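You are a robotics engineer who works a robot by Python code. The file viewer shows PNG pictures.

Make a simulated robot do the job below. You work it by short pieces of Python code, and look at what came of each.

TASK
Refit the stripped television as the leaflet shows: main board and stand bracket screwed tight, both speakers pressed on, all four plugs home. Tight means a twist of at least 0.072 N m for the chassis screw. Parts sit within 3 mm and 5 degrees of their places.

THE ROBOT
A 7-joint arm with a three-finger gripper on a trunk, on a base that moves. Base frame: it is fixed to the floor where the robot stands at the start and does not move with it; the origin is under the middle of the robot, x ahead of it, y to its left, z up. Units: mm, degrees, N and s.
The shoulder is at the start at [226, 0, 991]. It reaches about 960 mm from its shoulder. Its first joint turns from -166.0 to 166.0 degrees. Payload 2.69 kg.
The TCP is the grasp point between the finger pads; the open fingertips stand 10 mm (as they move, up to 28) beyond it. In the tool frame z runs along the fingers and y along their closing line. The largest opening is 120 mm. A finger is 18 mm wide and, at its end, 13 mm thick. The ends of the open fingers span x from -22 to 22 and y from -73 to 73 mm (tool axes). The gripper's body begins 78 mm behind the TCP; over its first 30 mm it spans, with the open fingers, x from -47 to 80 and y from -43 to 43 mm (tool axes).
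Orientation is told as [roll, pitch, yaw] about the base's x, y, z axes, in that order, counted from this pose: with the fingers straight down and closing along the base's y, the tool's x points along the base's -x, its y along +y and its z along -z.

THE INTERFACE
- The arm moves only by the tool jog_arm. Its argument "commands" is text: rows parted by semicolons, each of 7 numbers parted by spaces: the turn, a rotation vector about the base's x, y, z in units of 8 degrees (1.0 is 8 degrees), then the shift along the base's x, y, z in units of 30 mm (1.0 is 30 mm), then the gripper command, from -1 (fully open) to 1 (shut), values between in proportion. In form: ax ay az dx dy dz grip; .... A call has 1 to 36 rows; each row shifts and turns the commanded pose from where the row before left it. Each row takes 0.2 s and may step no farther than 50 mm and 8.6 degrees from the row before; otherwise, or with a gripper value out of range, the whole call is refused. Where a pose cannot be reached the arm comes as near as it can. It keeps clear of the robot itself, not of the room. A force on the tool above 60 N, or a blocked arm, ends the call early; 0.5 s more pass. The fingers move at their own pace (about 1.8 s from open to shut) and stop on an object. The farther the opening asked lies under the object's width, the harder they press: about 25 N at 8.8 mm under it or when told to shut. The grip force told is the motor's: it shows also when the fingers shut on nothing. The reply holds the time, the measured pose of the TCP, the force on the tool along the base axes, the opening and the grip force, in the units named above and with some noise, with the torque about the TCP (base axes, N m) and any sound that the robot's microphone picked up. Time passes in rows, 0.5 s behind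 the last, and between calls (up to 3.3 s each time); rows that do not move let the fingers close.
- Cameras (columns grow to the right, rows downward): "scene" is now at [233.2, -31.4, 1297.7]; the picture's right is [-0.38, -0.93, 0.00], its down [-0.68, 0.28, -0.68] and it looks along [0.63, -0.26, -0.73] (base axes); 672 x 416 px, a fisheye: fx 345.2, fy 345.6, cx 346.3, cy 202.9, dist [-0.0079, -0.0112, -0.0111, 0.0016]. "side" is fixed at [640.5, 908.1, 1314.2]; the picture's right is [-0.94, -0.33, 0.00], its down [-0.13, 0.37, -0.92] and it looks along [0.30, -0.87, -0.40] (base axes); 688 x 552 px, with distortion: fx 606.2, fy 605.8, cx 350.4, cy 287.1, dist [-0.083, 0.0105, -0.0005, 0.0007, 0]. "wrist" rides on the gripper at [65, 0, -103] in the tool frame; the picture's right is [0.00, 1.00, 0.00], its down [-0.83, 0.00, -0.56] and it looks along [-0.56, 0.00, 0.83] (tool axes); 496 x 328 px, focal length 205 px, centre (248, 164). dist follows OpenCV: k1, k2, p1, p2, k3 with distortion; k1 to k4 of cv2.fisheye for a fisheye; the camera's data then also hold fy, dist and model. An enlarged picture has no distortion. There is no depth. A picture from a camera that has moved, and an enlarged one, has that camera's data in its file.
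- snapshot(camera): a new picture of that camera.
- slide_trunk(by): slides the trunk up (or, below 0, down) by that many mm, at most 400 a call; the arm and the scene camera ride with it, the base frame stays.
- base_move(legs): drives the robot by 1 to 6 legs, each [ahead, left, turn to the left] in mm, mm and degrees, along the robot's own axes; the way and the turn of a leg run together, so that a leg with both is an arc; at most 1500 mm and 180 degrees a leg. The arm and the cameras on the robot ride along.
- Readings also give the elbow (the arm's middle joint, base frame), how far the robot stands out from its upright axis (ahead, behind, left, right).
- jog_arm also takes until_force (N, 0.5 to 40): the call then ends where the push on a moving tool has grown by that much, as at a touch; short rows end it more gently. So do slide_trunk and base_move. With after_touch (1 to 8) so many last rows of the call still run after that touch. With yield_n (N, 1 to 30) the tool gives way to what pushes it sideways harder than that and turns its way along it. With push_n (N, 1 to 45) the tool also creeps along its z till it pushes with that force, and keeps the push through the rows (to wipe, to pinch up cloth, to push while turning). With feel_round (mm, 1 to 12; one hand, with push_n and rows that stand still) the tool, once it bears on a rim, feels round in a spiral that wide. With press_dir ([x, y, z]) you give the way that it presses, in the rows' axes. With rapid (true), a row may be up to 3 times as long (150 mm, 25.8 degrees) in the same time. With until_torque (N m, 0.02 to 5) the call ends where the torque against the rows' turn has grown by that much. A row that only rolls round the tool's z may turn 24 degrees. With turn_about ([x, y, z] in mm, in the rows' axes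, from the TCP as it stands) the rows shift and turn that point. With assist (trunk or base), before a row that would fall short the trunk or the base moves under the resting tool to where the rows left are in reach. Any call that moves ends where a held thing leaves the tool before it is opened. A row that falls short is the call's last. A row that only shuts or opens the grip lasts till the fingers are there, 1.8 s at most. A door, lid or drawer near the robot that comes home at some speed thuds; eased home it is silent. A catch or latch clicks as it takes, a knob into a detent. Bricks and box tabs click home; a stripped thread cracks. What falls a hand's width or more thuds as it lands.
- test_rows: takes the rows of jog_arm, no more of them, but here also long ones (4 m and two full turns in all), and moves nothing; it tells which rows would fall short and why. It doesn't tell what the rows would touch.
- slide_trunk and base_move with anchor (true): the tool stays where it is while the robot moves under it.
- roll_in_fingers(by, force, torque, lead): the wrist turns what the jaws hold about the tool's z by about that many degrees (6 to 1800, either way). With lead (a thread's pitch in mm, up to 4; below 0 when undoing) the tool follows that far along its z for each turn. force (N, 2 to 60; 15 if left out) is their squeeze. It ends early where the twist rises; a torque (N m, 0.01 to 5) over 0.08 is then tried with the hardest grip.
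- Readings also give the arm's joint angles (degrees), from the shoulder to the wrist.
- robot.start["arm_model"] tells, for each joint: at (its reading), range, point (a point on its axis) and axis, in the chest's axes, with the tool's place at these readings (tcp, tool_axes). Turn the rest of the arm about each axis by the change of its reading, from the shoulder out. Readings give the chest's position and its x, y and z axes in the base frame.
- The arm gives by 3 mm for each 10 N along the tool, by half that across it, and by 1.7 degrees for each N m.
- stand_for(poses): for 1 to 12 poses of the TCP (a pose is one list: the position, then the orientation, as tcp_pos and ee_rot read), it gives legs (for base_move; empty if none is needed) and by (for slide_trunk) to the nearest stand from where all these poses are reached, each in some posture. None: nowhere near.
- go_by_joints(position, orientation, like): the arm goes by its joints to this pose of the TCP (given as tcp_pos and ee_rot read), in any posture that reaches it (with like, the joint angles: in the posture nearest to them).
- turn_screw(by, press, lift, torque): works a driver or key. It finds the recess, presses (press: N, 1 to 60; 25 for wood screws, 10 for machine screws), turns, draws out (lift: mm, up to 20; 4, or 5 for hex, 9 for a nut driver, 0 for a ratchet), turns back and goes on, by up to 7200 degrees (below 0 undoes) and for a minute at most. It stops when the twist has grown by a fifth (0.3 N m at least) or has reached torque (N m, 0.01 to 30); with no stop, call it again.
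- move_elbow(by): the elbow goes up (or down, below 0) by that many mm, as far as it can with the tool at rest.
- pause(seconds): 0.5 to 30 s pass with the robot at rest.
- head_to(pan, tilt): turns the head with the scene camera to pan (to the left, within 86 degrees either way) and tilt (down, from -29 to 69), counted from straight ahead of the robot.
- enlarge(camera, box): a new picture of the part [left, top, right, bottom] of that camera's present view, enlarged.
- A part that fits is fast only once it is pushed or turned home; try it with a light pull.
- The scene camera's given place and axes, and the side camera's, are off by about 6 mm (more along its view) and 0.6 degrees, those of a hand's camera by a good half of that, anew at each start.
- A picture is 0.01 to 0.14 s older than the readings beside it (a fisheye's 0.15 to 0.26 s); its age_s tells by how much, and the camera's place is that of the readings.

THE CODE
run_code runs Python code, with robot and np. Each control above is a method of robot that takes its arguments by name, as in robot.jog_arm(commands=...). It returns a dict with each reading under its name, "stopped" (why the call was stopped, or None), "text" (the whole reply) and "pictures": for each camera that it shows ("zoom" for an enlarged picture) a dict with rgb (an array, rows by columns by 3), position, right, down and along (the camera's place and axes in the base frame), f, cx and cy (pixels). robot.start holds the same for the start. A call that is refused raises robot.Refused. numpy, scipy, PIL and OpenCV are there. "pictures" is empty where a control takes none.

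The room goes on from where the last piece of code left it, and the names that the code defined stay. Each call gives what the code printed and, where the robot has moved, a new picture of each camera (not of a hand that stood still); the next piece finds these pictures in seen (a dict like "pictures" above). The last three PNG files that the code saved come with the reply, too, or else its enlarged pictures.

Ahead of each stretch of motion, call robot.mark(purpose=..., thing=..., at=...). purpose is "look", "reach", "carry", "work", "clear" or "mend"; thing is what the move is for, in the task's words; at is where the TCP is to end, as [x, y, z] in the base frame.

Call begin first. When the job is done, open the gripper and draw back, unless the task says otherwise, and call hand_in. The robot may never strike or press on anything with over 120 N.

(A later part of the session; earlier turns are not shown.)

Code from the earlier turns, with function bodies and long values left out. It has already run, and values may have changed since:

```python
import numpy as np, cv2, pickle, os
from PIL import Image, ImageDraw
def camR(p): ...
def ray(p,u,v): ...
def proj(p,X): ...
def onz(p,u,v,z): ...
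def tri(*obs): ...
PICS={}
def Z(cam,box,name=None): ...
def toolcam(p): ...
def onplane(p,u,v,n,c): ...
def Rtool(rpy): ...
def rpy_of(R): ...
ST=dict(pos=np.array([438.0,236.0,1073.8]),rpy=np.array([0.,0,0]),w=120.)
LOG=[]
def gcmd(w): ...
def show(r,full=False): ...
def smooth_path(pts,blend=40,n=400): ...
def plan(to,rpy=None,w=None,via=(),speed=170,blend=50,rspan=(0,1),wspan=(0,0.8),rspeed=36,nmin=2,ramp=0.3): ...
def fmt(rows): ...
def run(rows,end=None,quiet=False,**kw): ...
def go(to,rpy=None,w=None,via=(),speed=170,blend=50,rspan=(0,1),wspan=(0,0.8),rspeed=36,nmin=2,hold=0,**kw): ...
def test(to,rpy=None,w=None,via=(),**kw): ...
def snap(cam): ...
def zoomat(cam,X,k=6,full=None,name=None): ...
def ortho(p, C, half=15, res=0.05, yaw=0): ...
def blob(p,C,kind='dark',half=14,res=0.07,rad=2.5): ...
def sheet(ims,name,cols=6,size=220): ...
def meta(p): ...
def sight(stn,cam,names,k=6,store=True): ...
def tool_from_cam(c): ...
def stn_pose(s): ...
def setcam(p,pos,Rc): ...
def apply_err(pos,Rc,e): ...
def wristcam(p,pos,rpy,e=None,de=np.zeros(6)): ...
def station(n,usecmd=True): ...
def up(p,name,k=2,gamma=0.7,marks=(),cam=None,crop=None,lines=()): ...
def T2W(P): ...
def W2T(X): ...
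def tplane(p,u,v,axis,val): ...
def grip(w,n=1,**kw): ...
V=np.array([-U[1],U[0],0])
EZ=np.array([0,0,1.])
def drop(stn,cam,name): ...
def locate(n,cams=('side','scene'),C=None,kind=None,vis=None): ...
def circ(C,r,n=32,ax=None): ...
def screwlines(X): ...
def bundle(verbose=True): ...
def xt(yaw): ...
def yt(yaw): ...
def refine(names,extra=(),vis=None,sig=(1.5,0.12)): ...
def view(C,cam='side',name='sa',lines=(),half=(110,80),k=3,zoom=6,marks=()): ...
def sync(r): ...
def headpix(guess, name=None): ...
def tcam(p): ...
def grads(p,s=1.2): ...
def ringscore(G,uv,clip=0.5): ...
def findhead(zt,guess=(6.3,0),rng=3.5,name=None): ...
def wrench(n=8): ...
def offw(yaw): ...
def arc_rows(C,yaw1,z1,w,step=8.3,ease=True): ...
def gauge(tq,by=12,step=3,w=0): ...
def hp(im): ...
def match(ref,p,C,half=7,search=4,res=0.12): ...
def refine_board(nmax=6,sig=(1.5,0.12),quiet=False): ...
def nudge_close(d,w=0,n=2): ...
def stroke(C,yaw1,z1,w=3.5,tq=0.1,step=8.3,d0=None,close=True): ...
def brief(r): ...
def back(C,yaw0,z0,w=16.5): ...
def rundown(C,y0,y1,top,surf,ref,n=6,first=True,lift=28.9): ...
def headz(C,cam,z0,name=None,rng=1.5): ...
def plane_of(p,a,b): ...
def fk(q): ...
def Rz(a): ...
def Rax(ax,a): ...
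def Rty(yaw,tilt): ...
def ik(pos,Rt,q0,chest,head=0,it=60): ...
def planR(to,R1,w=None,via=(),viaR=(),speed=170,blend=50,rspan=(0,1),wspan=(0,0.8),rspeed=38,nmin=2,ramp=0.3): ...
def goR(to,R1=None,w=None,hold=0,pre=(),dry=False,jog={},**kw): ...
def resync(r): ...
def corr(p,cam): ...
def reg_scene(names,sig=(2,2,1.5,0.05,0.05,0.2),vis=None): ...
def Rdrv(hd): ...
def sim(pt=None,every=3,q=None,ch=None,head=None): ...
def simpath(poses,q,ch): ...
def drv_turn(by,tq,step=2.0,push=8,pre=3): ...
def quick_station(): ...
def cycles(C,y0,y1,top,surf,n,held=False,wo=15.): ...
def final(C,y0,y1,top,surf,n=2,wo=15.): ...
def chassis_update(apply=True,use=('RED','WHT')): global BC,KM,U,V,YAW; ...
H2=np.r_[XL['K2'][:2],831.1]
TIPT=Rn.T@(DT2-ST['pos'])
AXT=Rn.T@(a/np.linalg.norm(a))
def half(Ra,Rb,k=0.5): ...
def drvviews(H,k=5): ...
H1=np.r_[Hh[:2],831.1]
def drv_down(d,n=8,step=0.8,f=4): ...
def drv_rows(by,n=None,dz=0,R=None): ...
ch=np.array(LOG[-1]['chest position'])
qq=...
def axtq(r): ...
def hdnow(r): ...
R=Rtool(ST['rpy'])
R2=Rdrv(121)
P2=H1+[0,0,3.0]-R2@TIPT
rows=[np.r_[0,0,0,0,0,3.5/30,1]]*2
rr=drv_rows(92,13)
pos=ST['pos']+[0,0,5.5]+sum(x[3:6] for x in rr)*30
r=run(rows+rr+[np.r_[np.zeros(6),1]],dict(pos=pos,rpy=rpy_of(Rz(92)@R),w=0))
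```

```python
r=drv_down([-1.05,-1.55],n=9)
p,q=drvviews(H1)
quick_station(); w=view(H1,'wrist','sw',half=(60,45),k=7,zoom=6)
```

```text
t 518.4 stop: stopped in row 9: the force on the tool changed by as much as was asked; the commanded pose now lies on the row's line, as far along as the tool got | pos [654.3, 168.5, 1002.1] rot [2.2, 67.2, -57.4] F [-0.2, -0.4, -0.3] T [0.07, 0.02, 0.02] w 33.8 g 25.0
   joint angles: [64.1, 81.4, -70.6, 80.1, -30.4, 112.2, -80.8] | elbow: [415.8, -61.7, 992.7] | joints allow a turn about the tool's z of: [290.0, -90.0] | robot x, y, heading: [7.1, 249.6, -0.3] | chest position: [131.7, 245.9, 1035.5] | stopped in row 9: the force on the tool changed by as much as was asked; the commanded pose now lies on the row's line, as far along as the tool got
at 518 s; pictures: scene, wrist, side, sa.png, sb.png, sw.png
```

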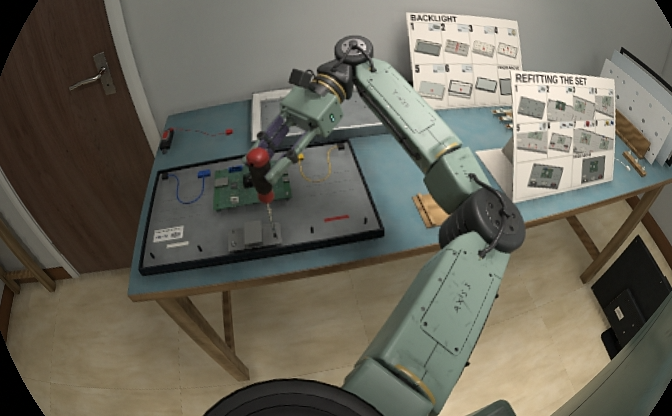

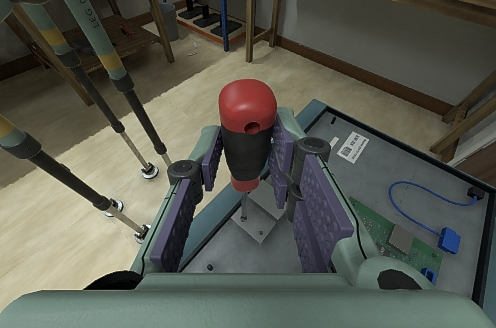

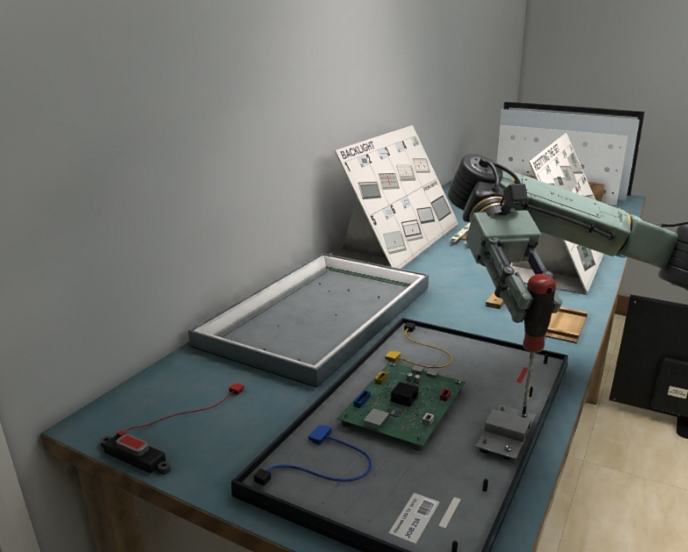

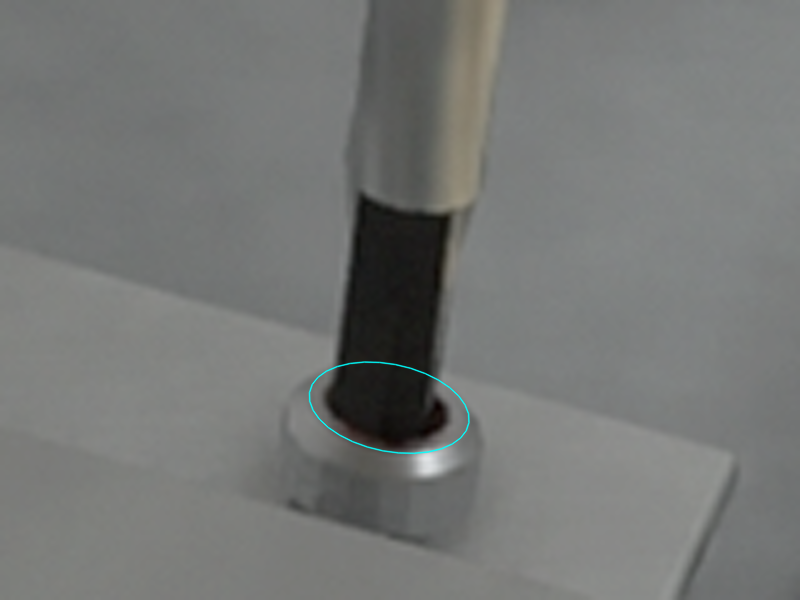

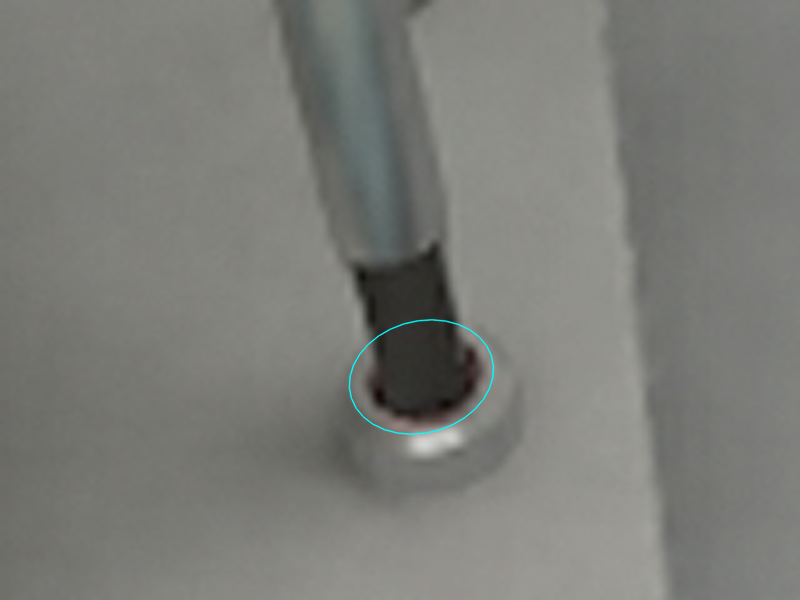

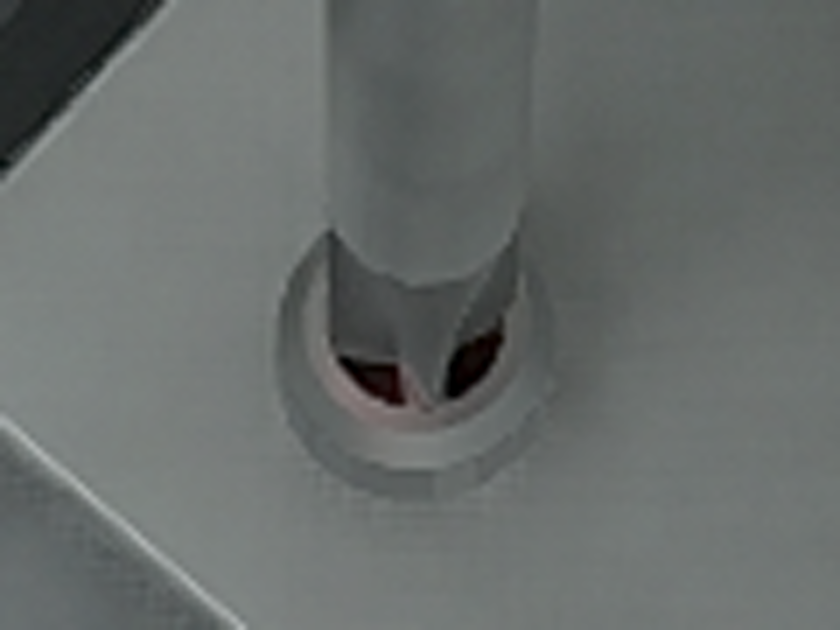

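```python
r=drv_turn(80,0.14,step=2.45,pre=3)
print(axtq(r),hdnow(r),r.get('sounds'),r['text'][-300:])
p,q=drvviews(H1)
quick_station(); w=view(H1,'wrist','sw',half=(60,45),k=7,zoom=6)
```

```text
t 525.7 stop: stopped in row 26: the torque grew by the amount asked; the commanded pose is now the measured one | pos [636.0, 166.5, 1000.2] rot [1.3, 67.9, -110.5] F [0.0, 0.8, 0.1] T [0.04, 0.15, 0.06] w 33.8 g 24.9
   joint angles: [96.1, 74.9, -71.5, 117.6, -44.7, 66.6, -50.9] | elbow: [227.6, -105.0, 953.4] | joints allow a turn about the tool's z of: [150.0, -140.0] | robot x, y, heading: [7.2, 249.6, -0.3] | chest position: [131.5, 246.5, 1034.2] | stopped in row 26: the torque grew by the amount asked; the commanded pose is now the measured one
turned [  0.68   0.43 -52.27]
0.055 67.9 None  -0.3]
stands out: [670.0, 306.0, 306.0, 419.0]
chest position: [131.5, 246.5, 1034.2]
chest axes: [[1.0, 0.0007, 0.0002], [-0.0007, 1.0, -0.0001], [-0.0002, 0.0001, 1.0]]
head pan, tilt: [-22.1, 47.3]
stopped in row 26: the torque grew by the amount asked; the commanded pose is now the measured one
at 526 s; pictures: scene, wrist, side, sa.png, sb.png, sw.png
```

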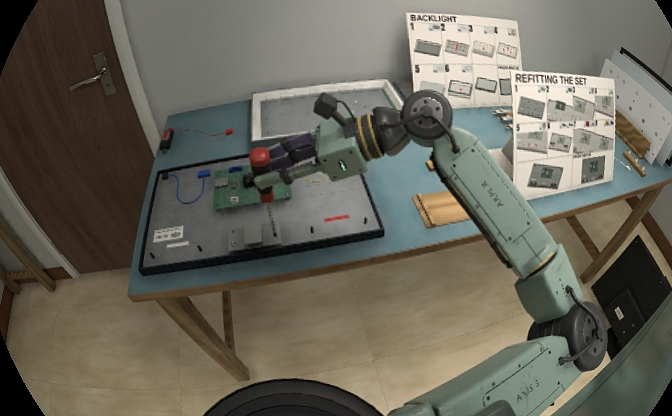

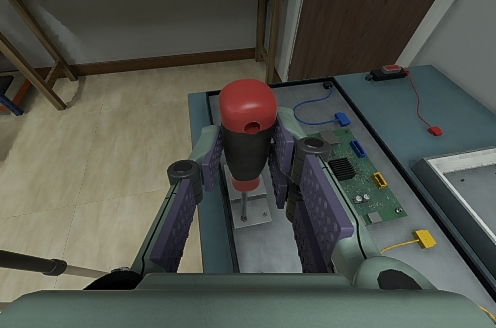

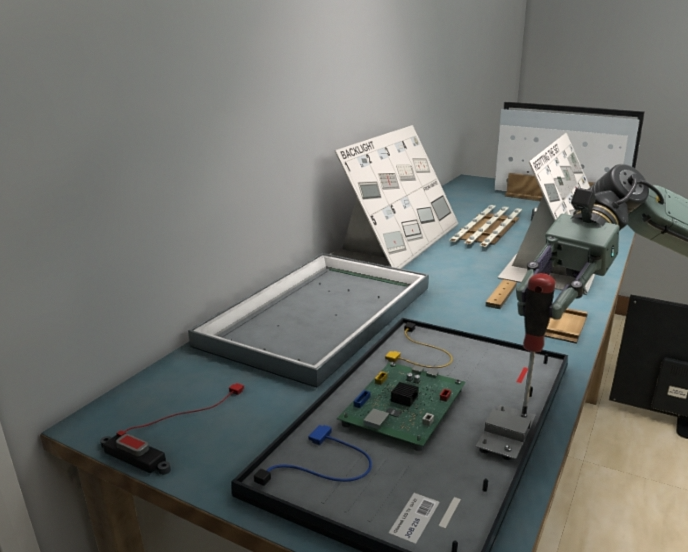

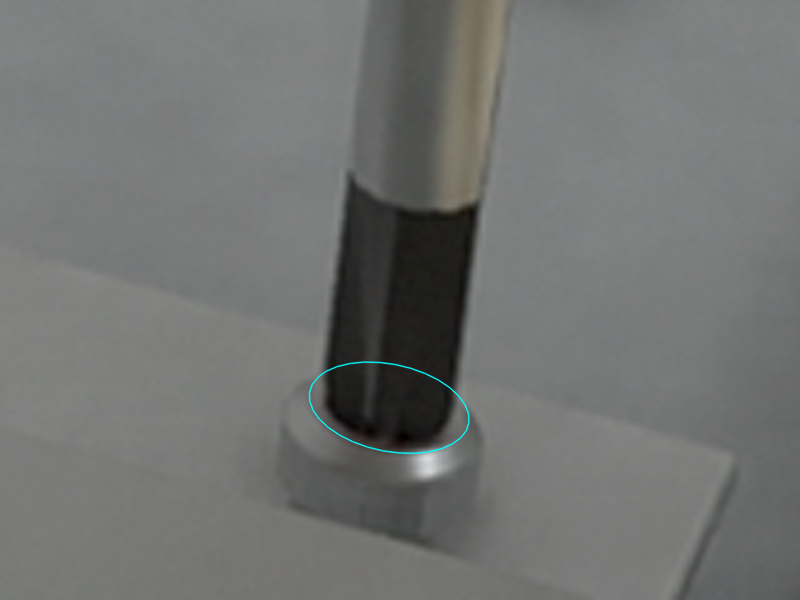

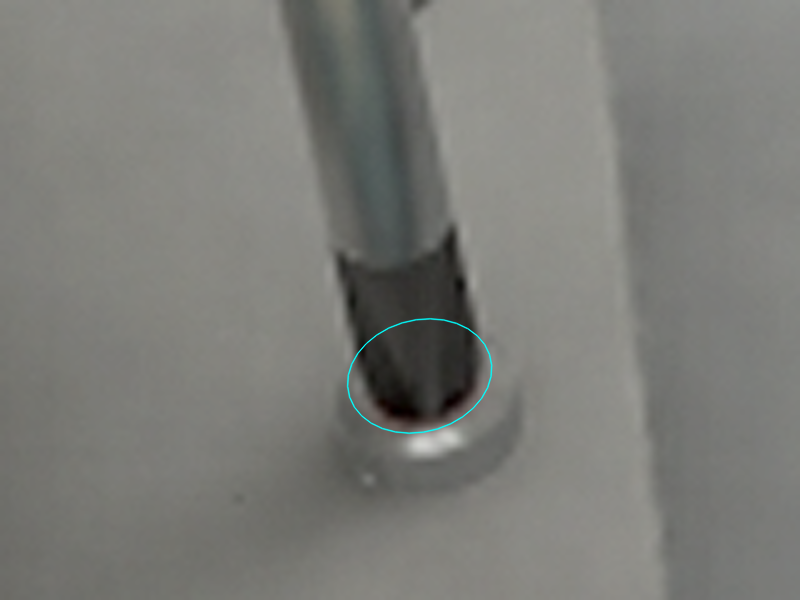

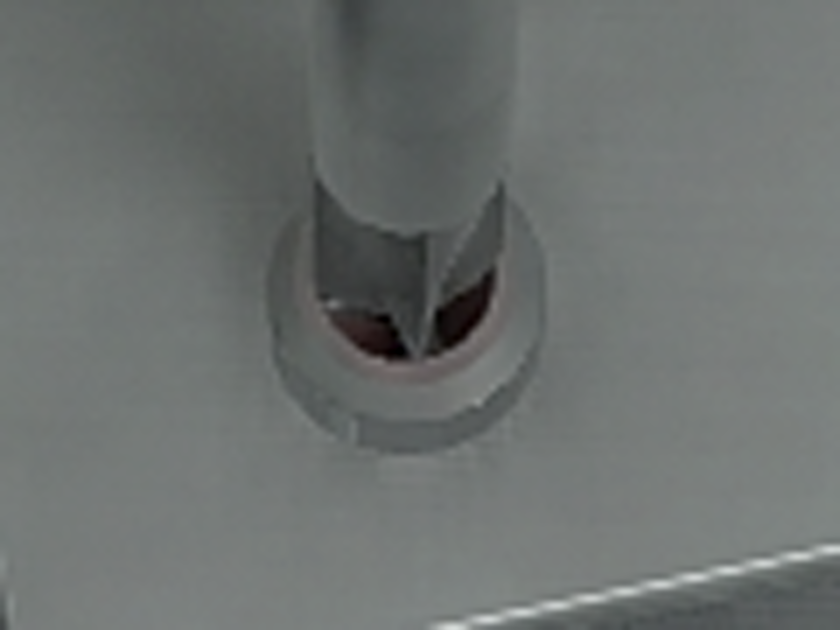

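```python
for L in LOG:
    if L['stopped'] and 'torque' in L['stopped'] and L['gripper_width']>30: print(L['time'],L['tcp_pos'],L['wrist_force'],L['ft_torque'],axtq(L))
R=Rtool(ST['rpy']); tipm=ST['pos']+R@TIPT; print('model tip',tipm,'head',H1)
err=np.array([0.3,0.2,0])
R2=Rdrv(55); P2=H2+[0,0,2.5]-R2@TIPT
robot.mark(purpose='carry',thing='screwdriver',at=P2.tolist())
kw=dict(via=[ST['pos']+[0,0,27],P2+[0,0,22]],blend=14,rspan=(0.15,0.85),speed=90)
rows,end=planR(P2,R2,0,**kw); sim(TIPT,1); goR(P2,R2,0,dry=True,**kw)
```

```text
267.2 [843.8, 97.6, 1002.7] [0.5, -0.3, 1.3] [-0.04, -0.07, -0.03] -0.019
275.6 [736.9, 116.1, 1002.2] [-0.1, -0.4, -0.4] [0.0, -0.04, 0.02] 0.019
525.7 [636.0, 166.5, 1000.2] [0.0, 0.8, 0.1] [0.04, 0.15, 0.06] 0.055
model tip [642.51 188.18 827.56] head [643.26 188.07 831.1 ]
0 q [ 96.  75. -72. 118. -45.  66. -51.] e 0.0 el [ 228. -106.  951.] wr [ 555.  -36. 1089.] tcp [ 636.  166. 1000.] [643. 188. 828.]
1 q [ 96.  75. -71. 118. -45.  66. -51.] e 0.0 el [ 228. -106.  952.] wr [ 555.  -36. 1091.] tcp [ 636.  166. 1003.] [643. 188. 830.]
2 q [ 95.  76. -70. 117. -44.  66. -50.] e 0.2 el [ 230. -108.  958.] wr [ 555.  -36. 1101.] tcp [ 636.  166. 1013.] [643. 188. 840.]
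3 q [ 95.  77. -69. 119. -44.  64. -47.] e 0.0 el [ 230. -110.  968.] wr [ 550.  -27. 1115.] tcp [ 637.  173. 1026.] [644. 194. 853.]
4 q [ 96.  79. -70. 122. -46.  60. -43.] e 0.0 el [ 228. -111.  975.] wr [ 544.   -6. 1117.] tcp [ 639.  190. 1028.] [647. 210. 855.]
5 q [ 96.  80. -71. 126. -48.  55. -39.] e 0.0 el [ 226. -112.  984.] wr [ 537.   16. 1118.] tcp [ 641.  207. 1028.] [649. 226. 855.]
6 q [ 96.  82. -71. 129. -51.  49. -35.] e 0.0 el [ 226. -114.  997.] wr [ 531.   37. 1119.] tcp [ 642.  224. 1028.] [652. 242. 855.]
7 q [ 96.  85. -72. 132. -54.  44. -30.] e 0.0 el [ 226. -115. 1013.] wr [ 524.   60. 1120.] tcp [ 644.  241. 1028.] [655. 258. 855.]
8 q [ 96.  86. -74. 134. -58.  40. -26.] e 0.0 el [ 226. -115. 1022.] wr [ 521.   74. 1111.] tcp [ 646.  252. 1019.] [656. 269. 846.]
9 q [ 96.  86. -76. 135. -59.  39. -27.] e 0.2 el [ 225. -115. 1017.] wr [ 521.   75. 1101.] tcp [ 646.  252. 1009.] [656. 269. 836.]
10 q [ 96.  86. -76. 135. -59.  39. -27.] e 0.0 el [ 225. -115. 1015.] wr [ 521.   75. 1098.] tcp [ 646.  252. 1007.] [656. 269. 834.]
10 every row is in reach
at 526 s; pictures: scene, wrist, side
```

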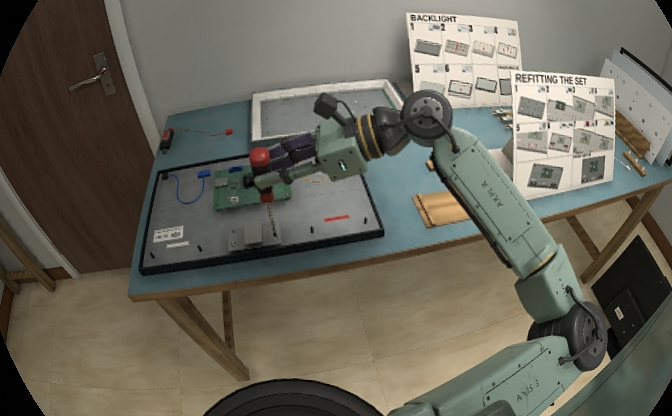

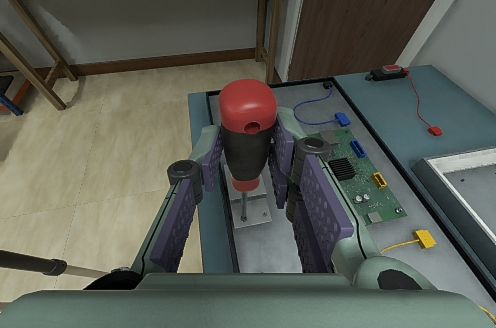

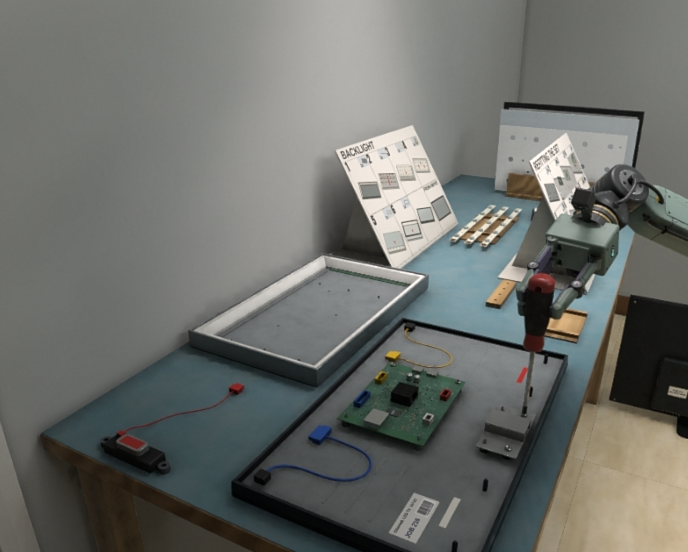

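```python
r=goR(P2,R2,0,hold=1,**kw); print(hdnow(r))
p,q=drvviews(H2)
quick_station(); w=view(H2,'wrist','sw',half=(60,45),k=7,zoom=6)
```

```text
t 527.9 stop: None | pos [645.3, 250.2, 1007.7] rot [2.0, 67.0, -122.6] F [0.7, 0.5, 0.0] T [-0.03, 0.01, -0.04] w 33.8 g 24.4
   joint angles: [96.7, 85.3, -76.5, 134.3, -58.3, 39.7, -28.0] | elbow: [222.9, -116.0, 1014.0] | joints allow a turn about the tool's z of: [130.0, -160.0] | robot x, y, heading: [7.1, 249.6, -0.3] | chest position: [131.4, 246.5, 1035.7]
55.2
at 528 s; pictures: scene, wrist, side, sa.png, sb.png, sw.png
```

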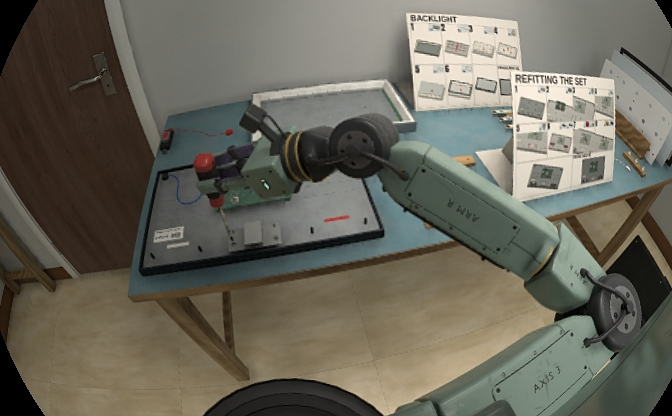

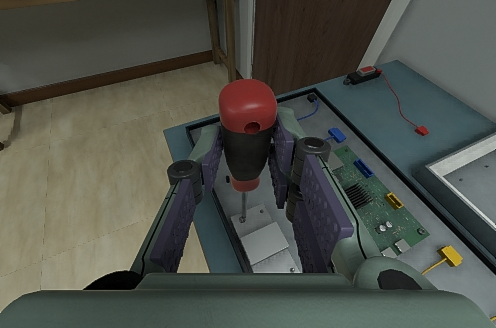

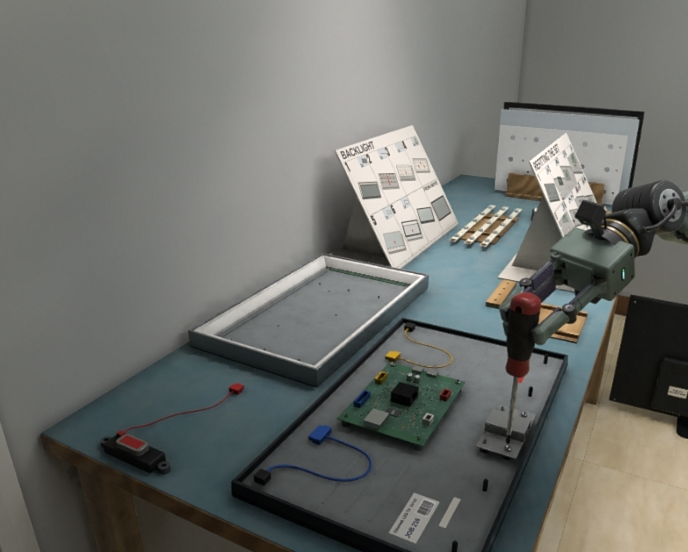

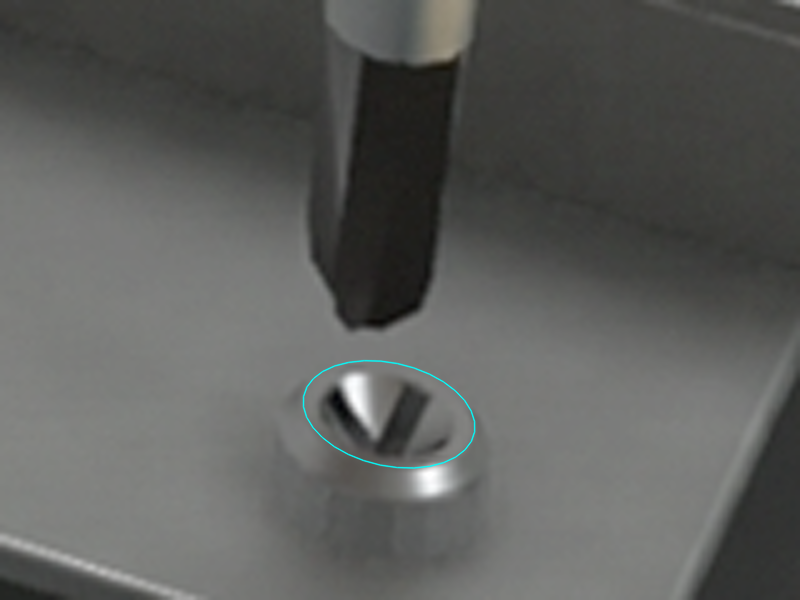

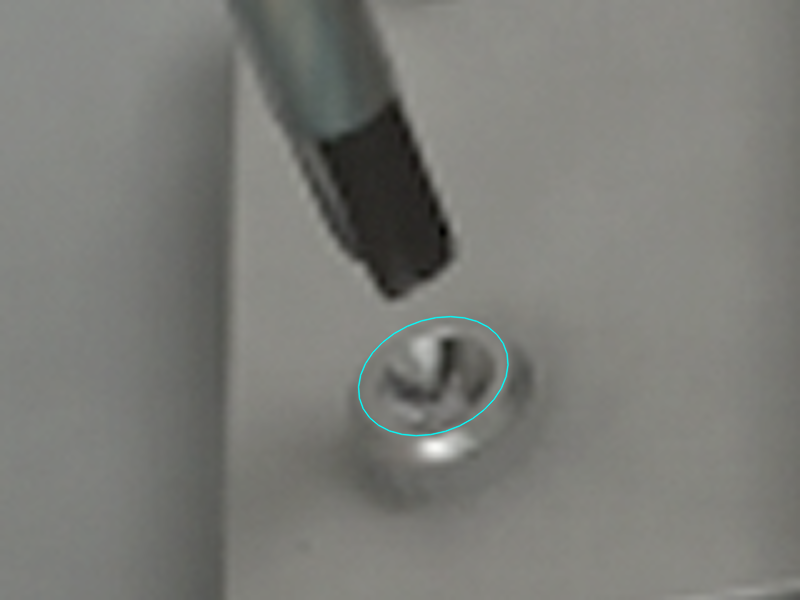

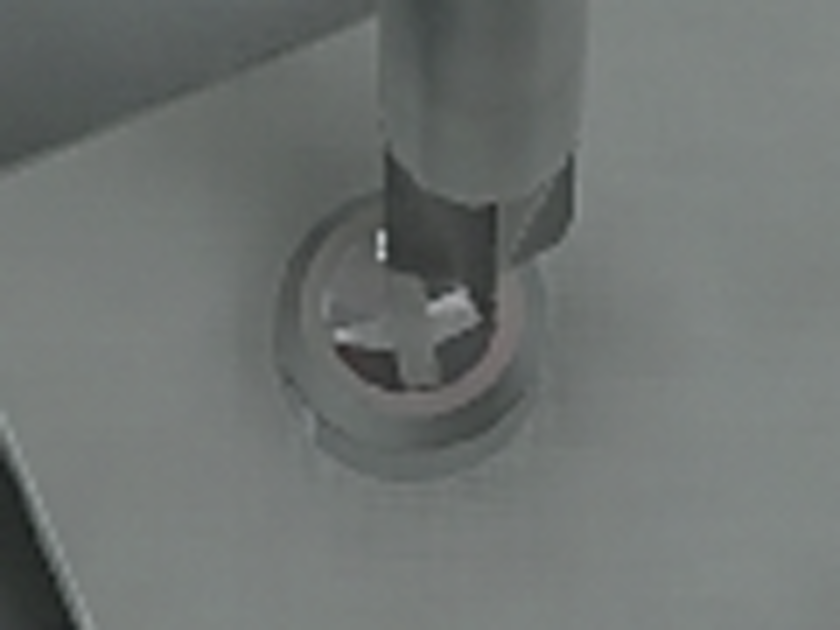

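```python
def latoff(obs,z0):
    A=[];b=[]
    for pic,h,s in obs:
        Hh=onz(pic,*h,z0); o,d=ray(pic,*s); n=np.cross(d,EZ); n/=np.linalg.norm(n); A.append(n[:2]); b.append(n@(o-Hh))
    A=np.array(A); x=np.linalg.lstsq(A,np.array(b),rcond=None)[0]; print('off',x,'res',A@x-b); return x
x=latoff([(p,(386,418),(374,230)),(q,(435,378),(338,115)),(w,(409,313),(474,200))],831.1)
robot.mark(purpose='work',thing='bracket screw',at=(ST['pos']+np.r_[-x,-6]).tolist())
r=drv_down(-0.9*x,n=12)
p,q=drvviews(H2)
quick_station(); w=view(H2,'wrist','sw',half=(60,45),k=7,zoom=6)
```

```text
off [ 1.75 -0.48] res [-0.26  0.21 -0.35]
t 530.6 stop: stopped in row 11: the force on the tool changed by as much as was asked; the commanded pose now lies on the row's line, as far along as the tool got | pos [644.5, 251.6, 999.9] rot [2.2, 67.1, -122.5] F [0.4, -0.9, 0.4] T [0.0, 0.03, -0.02] w 33.8 g 24.8
   joint angles: [97.0, 85.0, -77.4, 134.9, -59.1, 39.1, -28.1] | elbow: [220.5, -114.7, 1014.3] | joints allow a turn about the tool's z of: [130.0, -150.0] | robot x, y, heading: [7.1, 249.6, -0.3] | chest position: [131.3, 246.5, 1035.6] | stopped in row 11: the force on the tool changed by as much as was asked; the commanded pose now lies on the row's line, as far along as the tool got
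at 531 s; pictures: scene, wrist, side, sa.png, sb.png, sw.png
```

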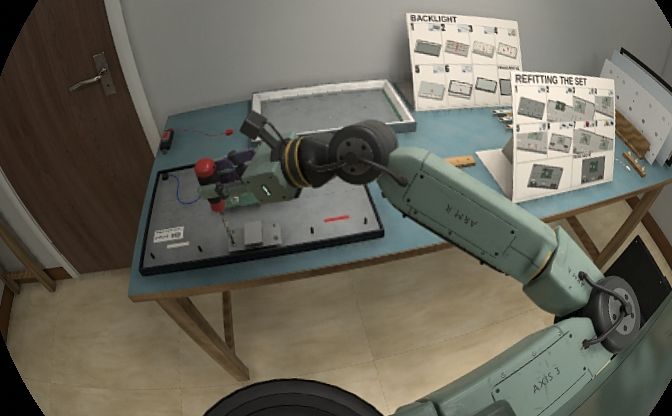

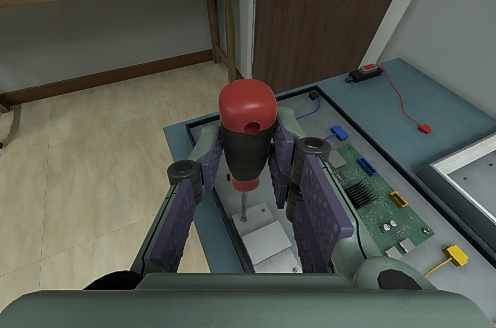

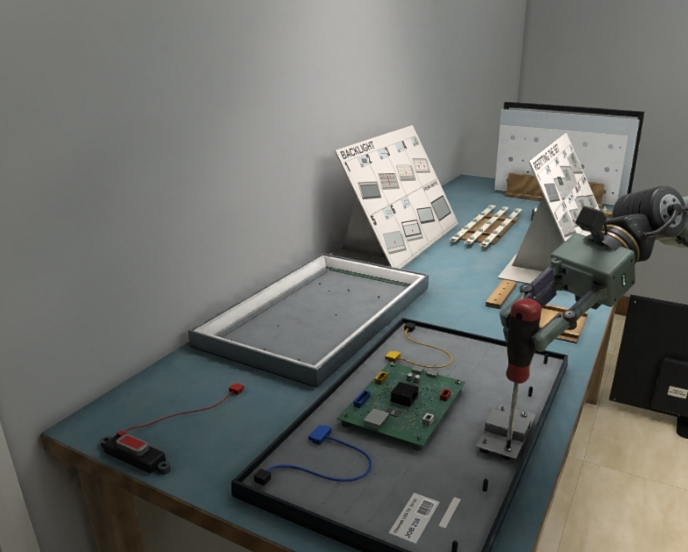

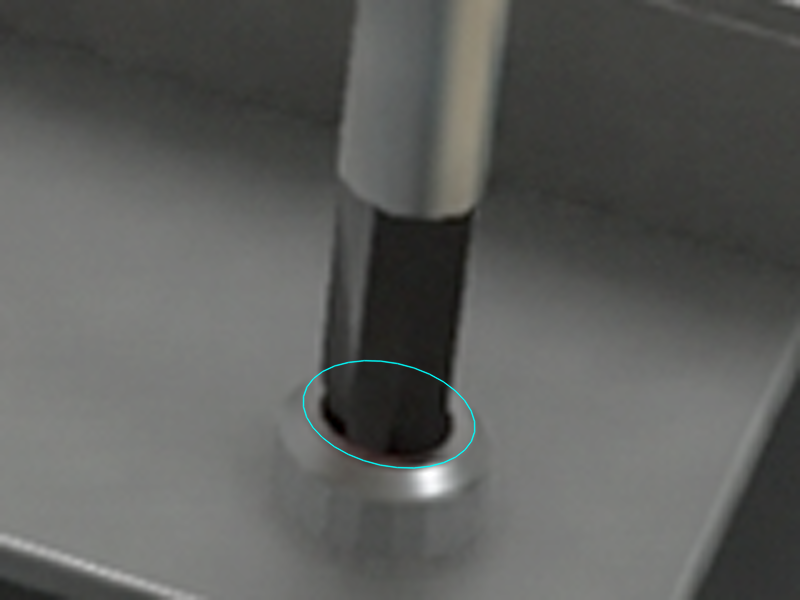

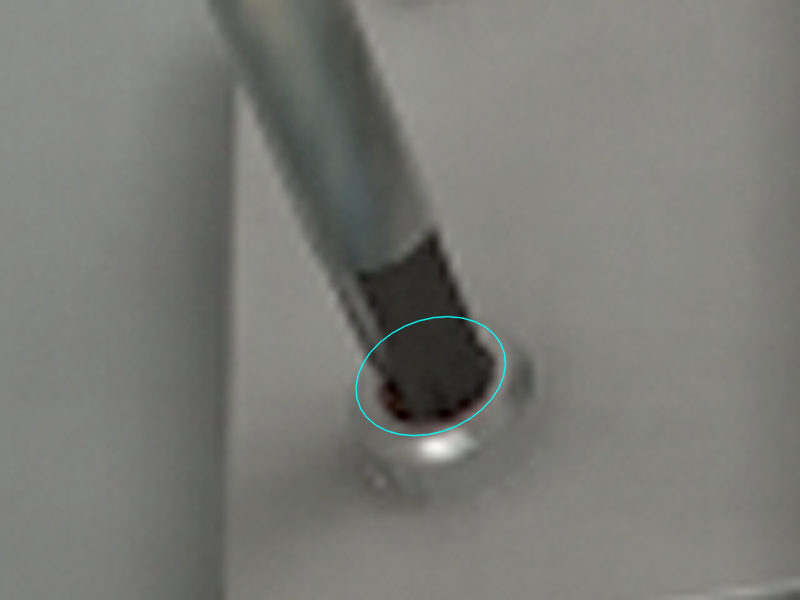

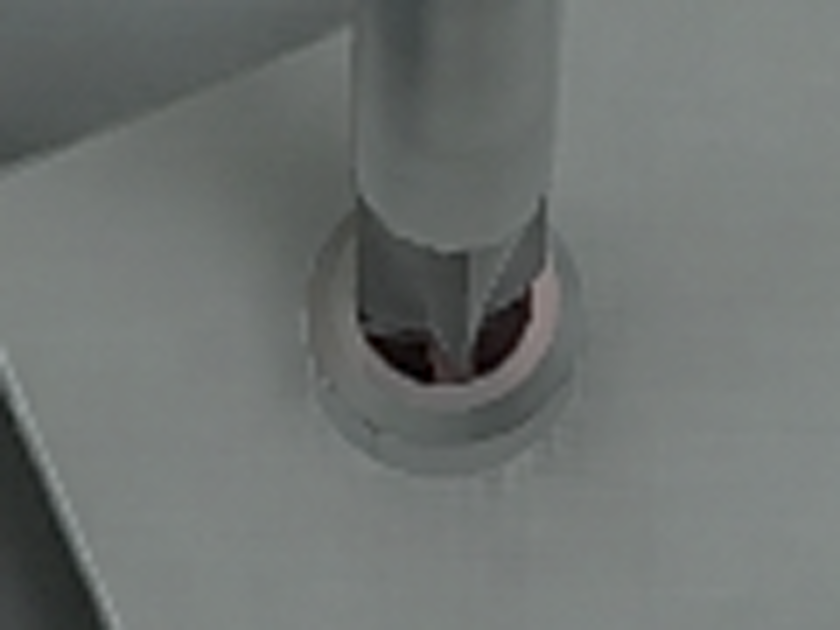

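```python
r=drv_turn(19,0.14,step=1.9,pre=3)
print(axtq(r),hdnow(r),r['text'][-200:])
p,q=drvviews(H2)
quick_station(); w=view(H2,'wrist','sw',half=(60,45),k=7,zoom=6)
```

```text
t 534.3 stop: stopped in row 12: the torque grew by the amount asked; the commanded pose is now the measured one | pos [640.3, 254.6, 1001.3] rot [2.5, 67.9, -137.8] F [-0.6, 0.3, 0.1] T [-0.06, -0.05, 0.05] w 33.8 g 25.2
   joint angles: [104.1, 110.1, -84.3, 146.0, -83.4, 8.8, 9.0] | elbow: [185.7, -90.9, 1160.3] | joints allow a turn about the tool's z of: [10.0, -180.0] | robot x, y, heading: [7.1, 249.6, -0.3] | chest position: [130.5, 246.2, 1037.3] | stopped in row 12: the torque grew by the amount asked; the commanded pose is now the measured one
turned [  0.54  -0.61 -15.58]
0.036 39.5 [1.0, 0.0007, 0.0002], [-0.0007, 1.0, -0.0001], [-0.0002, 0.0001, 1.0]]
head pan, tilt: [-22.1, 47.3]
stopped in row 12: the torque grew by the amount asked; the commanded pose is now the measured one
at 534 s; pictures: scene, wrist, side, sa.png, sb.png, sw.png
```

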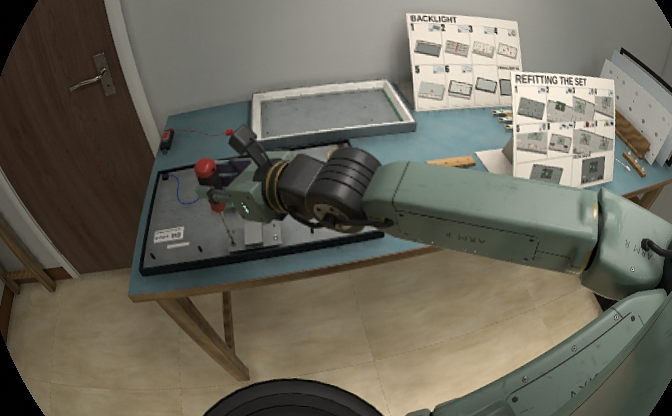

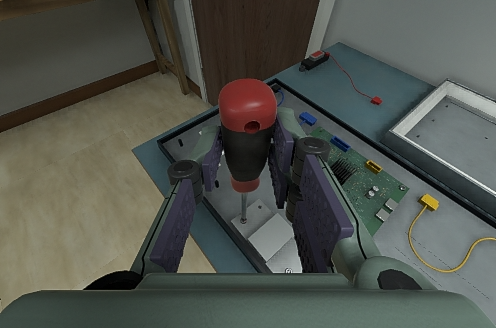

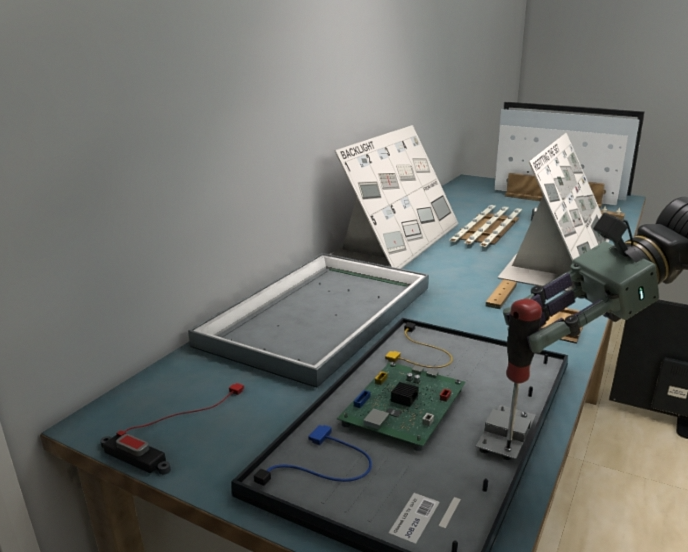

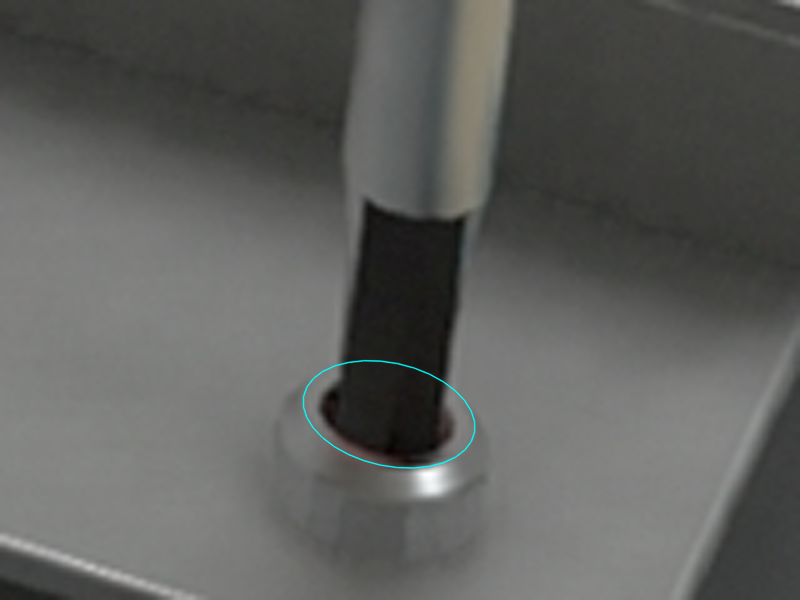

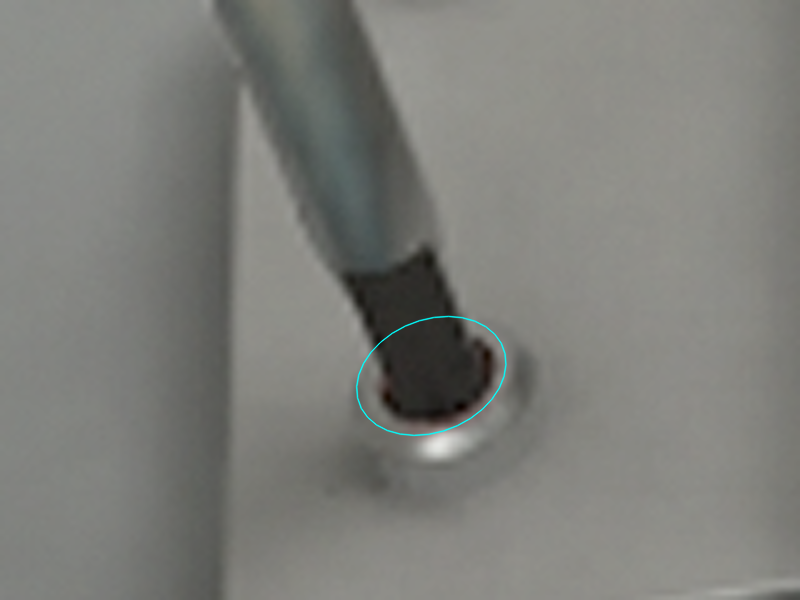

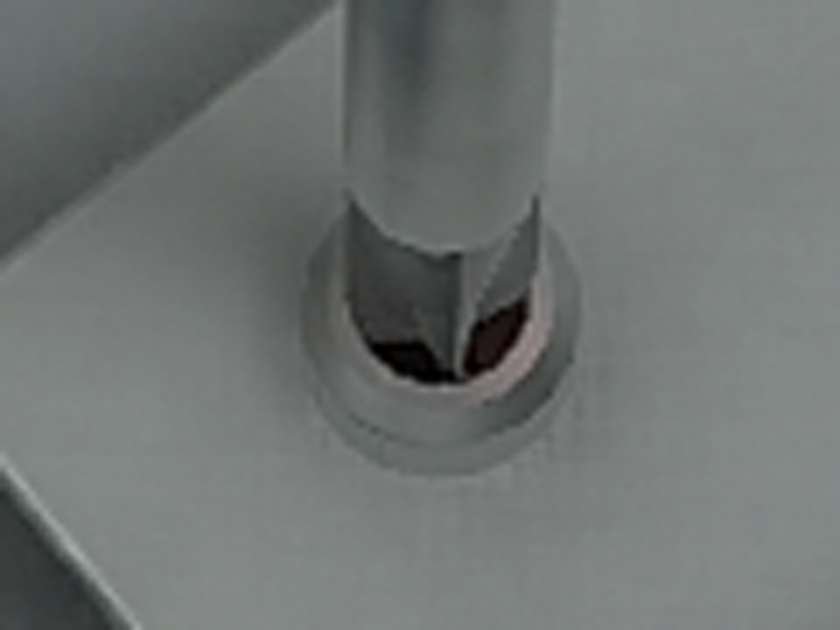

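```python
chassis_update(apply=False)
S0=np.array([1105,417,815.])
ps=view(S0,'side','rs_s',half=(344,276),k=1.5,zoom=6)
ph=view(S0,'scene','rs_h',half=(200,200),k=2,zoom=6)
Z('scene',[508,66,620,205],'leaf')
print([k for k in PICS.keys()])
```

```text
n 18 turn -0.016 shift at K1 [-0.01  0.04 -0.  ] at board [-0.01 -0.01 -0.  ] res 0.12
['s1', 'h1', 'w1', 's2', 'h2', 'w2', 'w3', 'w4', 'h3', 's3', 'h4', 's4', 'h5', 's5', 's6', 'h6', 'w6', 'wa', 'ha', 'sa', 'plugsY', 'plugsB', 'w0', 'bs', 'bh', 'hb', 's0', 'sb', 'wspk_w', 'wspk_h', 'wb', 'wspk_h2', 'sw', 'k1_postA', 'k1_postB', 'k1_postC', 'rplug_w', 'bsock_w', 'rspk_w', 'rspk_w2', 'postD_w', 'sc', 'rs_s', 'rs_h', 'leaf']
at 534 s; pictures: rs_s.png, rs_h.png, leaf.png
```

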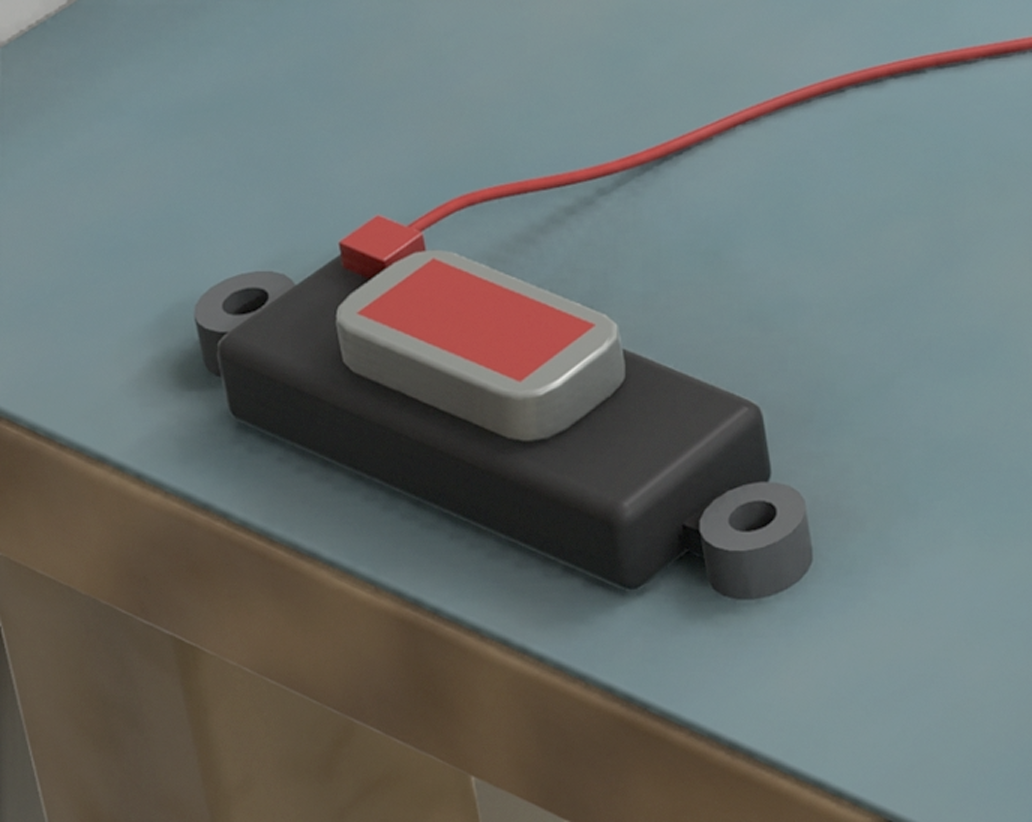

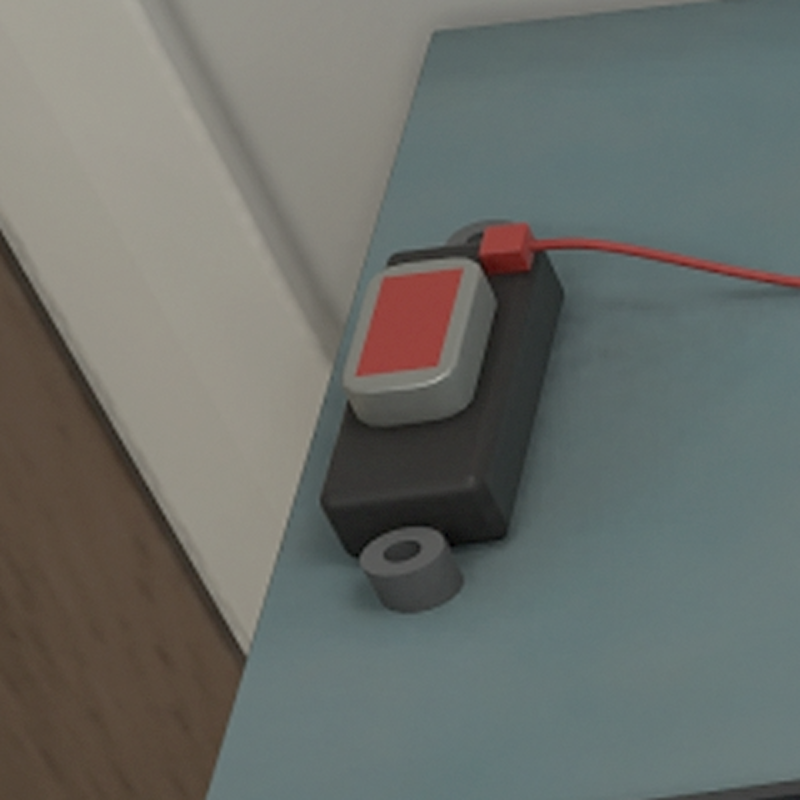

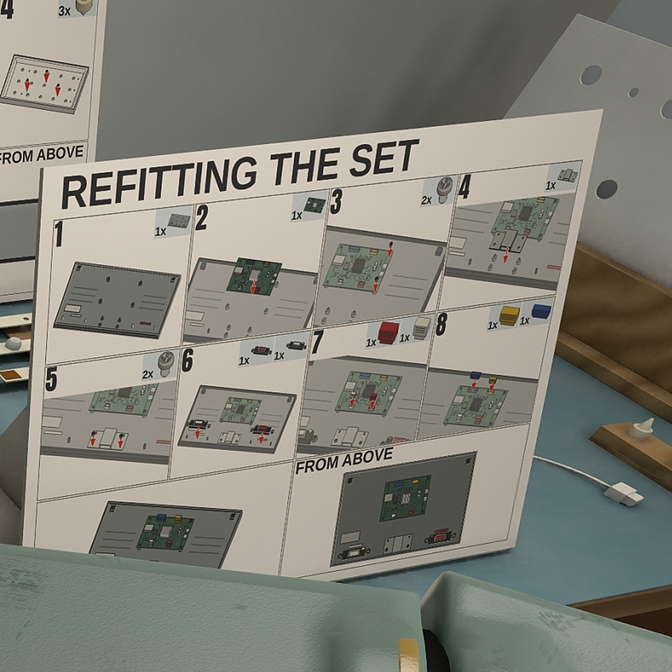

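```python
pw2=PICS['rspk_w2']
F={}
F['gnear']=tri((ps,752,516),(ph,402,551),(pw2,421,175))
F['l1']=tri((ps,520,381),(ph,357,376),(pw2,281,218))
F['l2']=tri((ps,596,325),(ph,438,369),(pw2,251,175))
F['l3']=tri((ps,435,259),(ph,463,268),(pw2,121,164))
F['l4']=tri((ps,357,312),(ph,382,274),(pw2,159,209))
for k,v in F.items(): print(k,v)
zg=F['gnear'][0][2]; gf=onz(ps,245,301,zg); gn=onz(ps,752,516,zg); print(gf,gn,np.linalg.norm(gf-gn),np.degrees(np.arctan2(*(gf-gn)[1::-1])))
print('hole d',np.linalg.norm(onz(ps,728,519,zg)-onz(ps,776,513,zg)),'grommet d',np.linalg.norm(onz(ps,699,523,zg)-onz(ps,806,510,zg)))
print('body top corners',tri((ps,622,510),(ph,324,503)),tri((ps,757,406),(ph,478,482),(pw2,350,140)),'bottom',tri((ps,633,591),(ph,348,554)))
print('lead start',tri((ps,412,226),(ph,531,245),(pw2,52,120)))
PU=dict(RI=np.array([639.6,115.5,826]))
PU['RO']=PU['RI']-106*V; KMid=(H1+H2)/2
for a,b in [('WI','RI'),('WO','RO')]: PU[a]=PU[b]-2*((PU[b]-KMid)@V)*V
ims=[]
for n,X in PU.items():
    for cam in ['side','scene']:
        try:
            view(X,cam,'post_'+n+cam,half=(50,50),k=4,zoom=6); ims.append(np.array(Image.open('post_'+n+cam+'.png')))
        except Exception as e: print(n,cam,e); ims.append(np.zeros((400,400,3),np.uint8))
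import os
for n in PU:
    for cam in ['side','scene']:
        if os.path.exists('post_'+n+cam+'.png'): os.remove('post_'+n+cam+'.png')
sheet(ims,'vis.png',cols=4,size=400); print(PU)
```

```text
gnear (array([1063.95,  419.59,  808.39]), [0.11, 0.23, 0.27])
l1 (array([1100.89,  421.12,  824.39]), [0.11, 0.31, 0.33])
l2 (array([1098.27,  406.68,  824.32]), [0.21, 0.11, 0.21])
l3 (array([1131.65,  401.39,  824.5 ]), [0.08, 0.37, 0.34])
l4 (array([1134.11,  416.09,  824.82]), [0.14, 0.7, 0.63])
[1168.87  403.26  808.39] [1064.03  419.67  808.39] 106.10962240286135 -8.89861141060095
hole d 6.8168755109441435 grommet d 15.201930929970228
body top corners (array([1077.28,  430.94,  814.3 ]), [0.42, 0.42]) (array([1073.03,  403.97,  813.86]), [0.39, 0.34, 0.63]) bottom (array([1077.18,  431.91,  801.32]), [0.5, 0.5])
lead start (array([1145.13,  390.64,  819.09]), [0.46, 0.09, 0.54])
{'RI': array([639.6, 115.5, 826. ]), 'RO': array([622.85,  10.83, 826.  ]), 'WI': array([675.4, 339.2, 826. ]), 'WO': array([692.15, 443.86, 826.  ])}
at 534 s; pictures: vis.png
```

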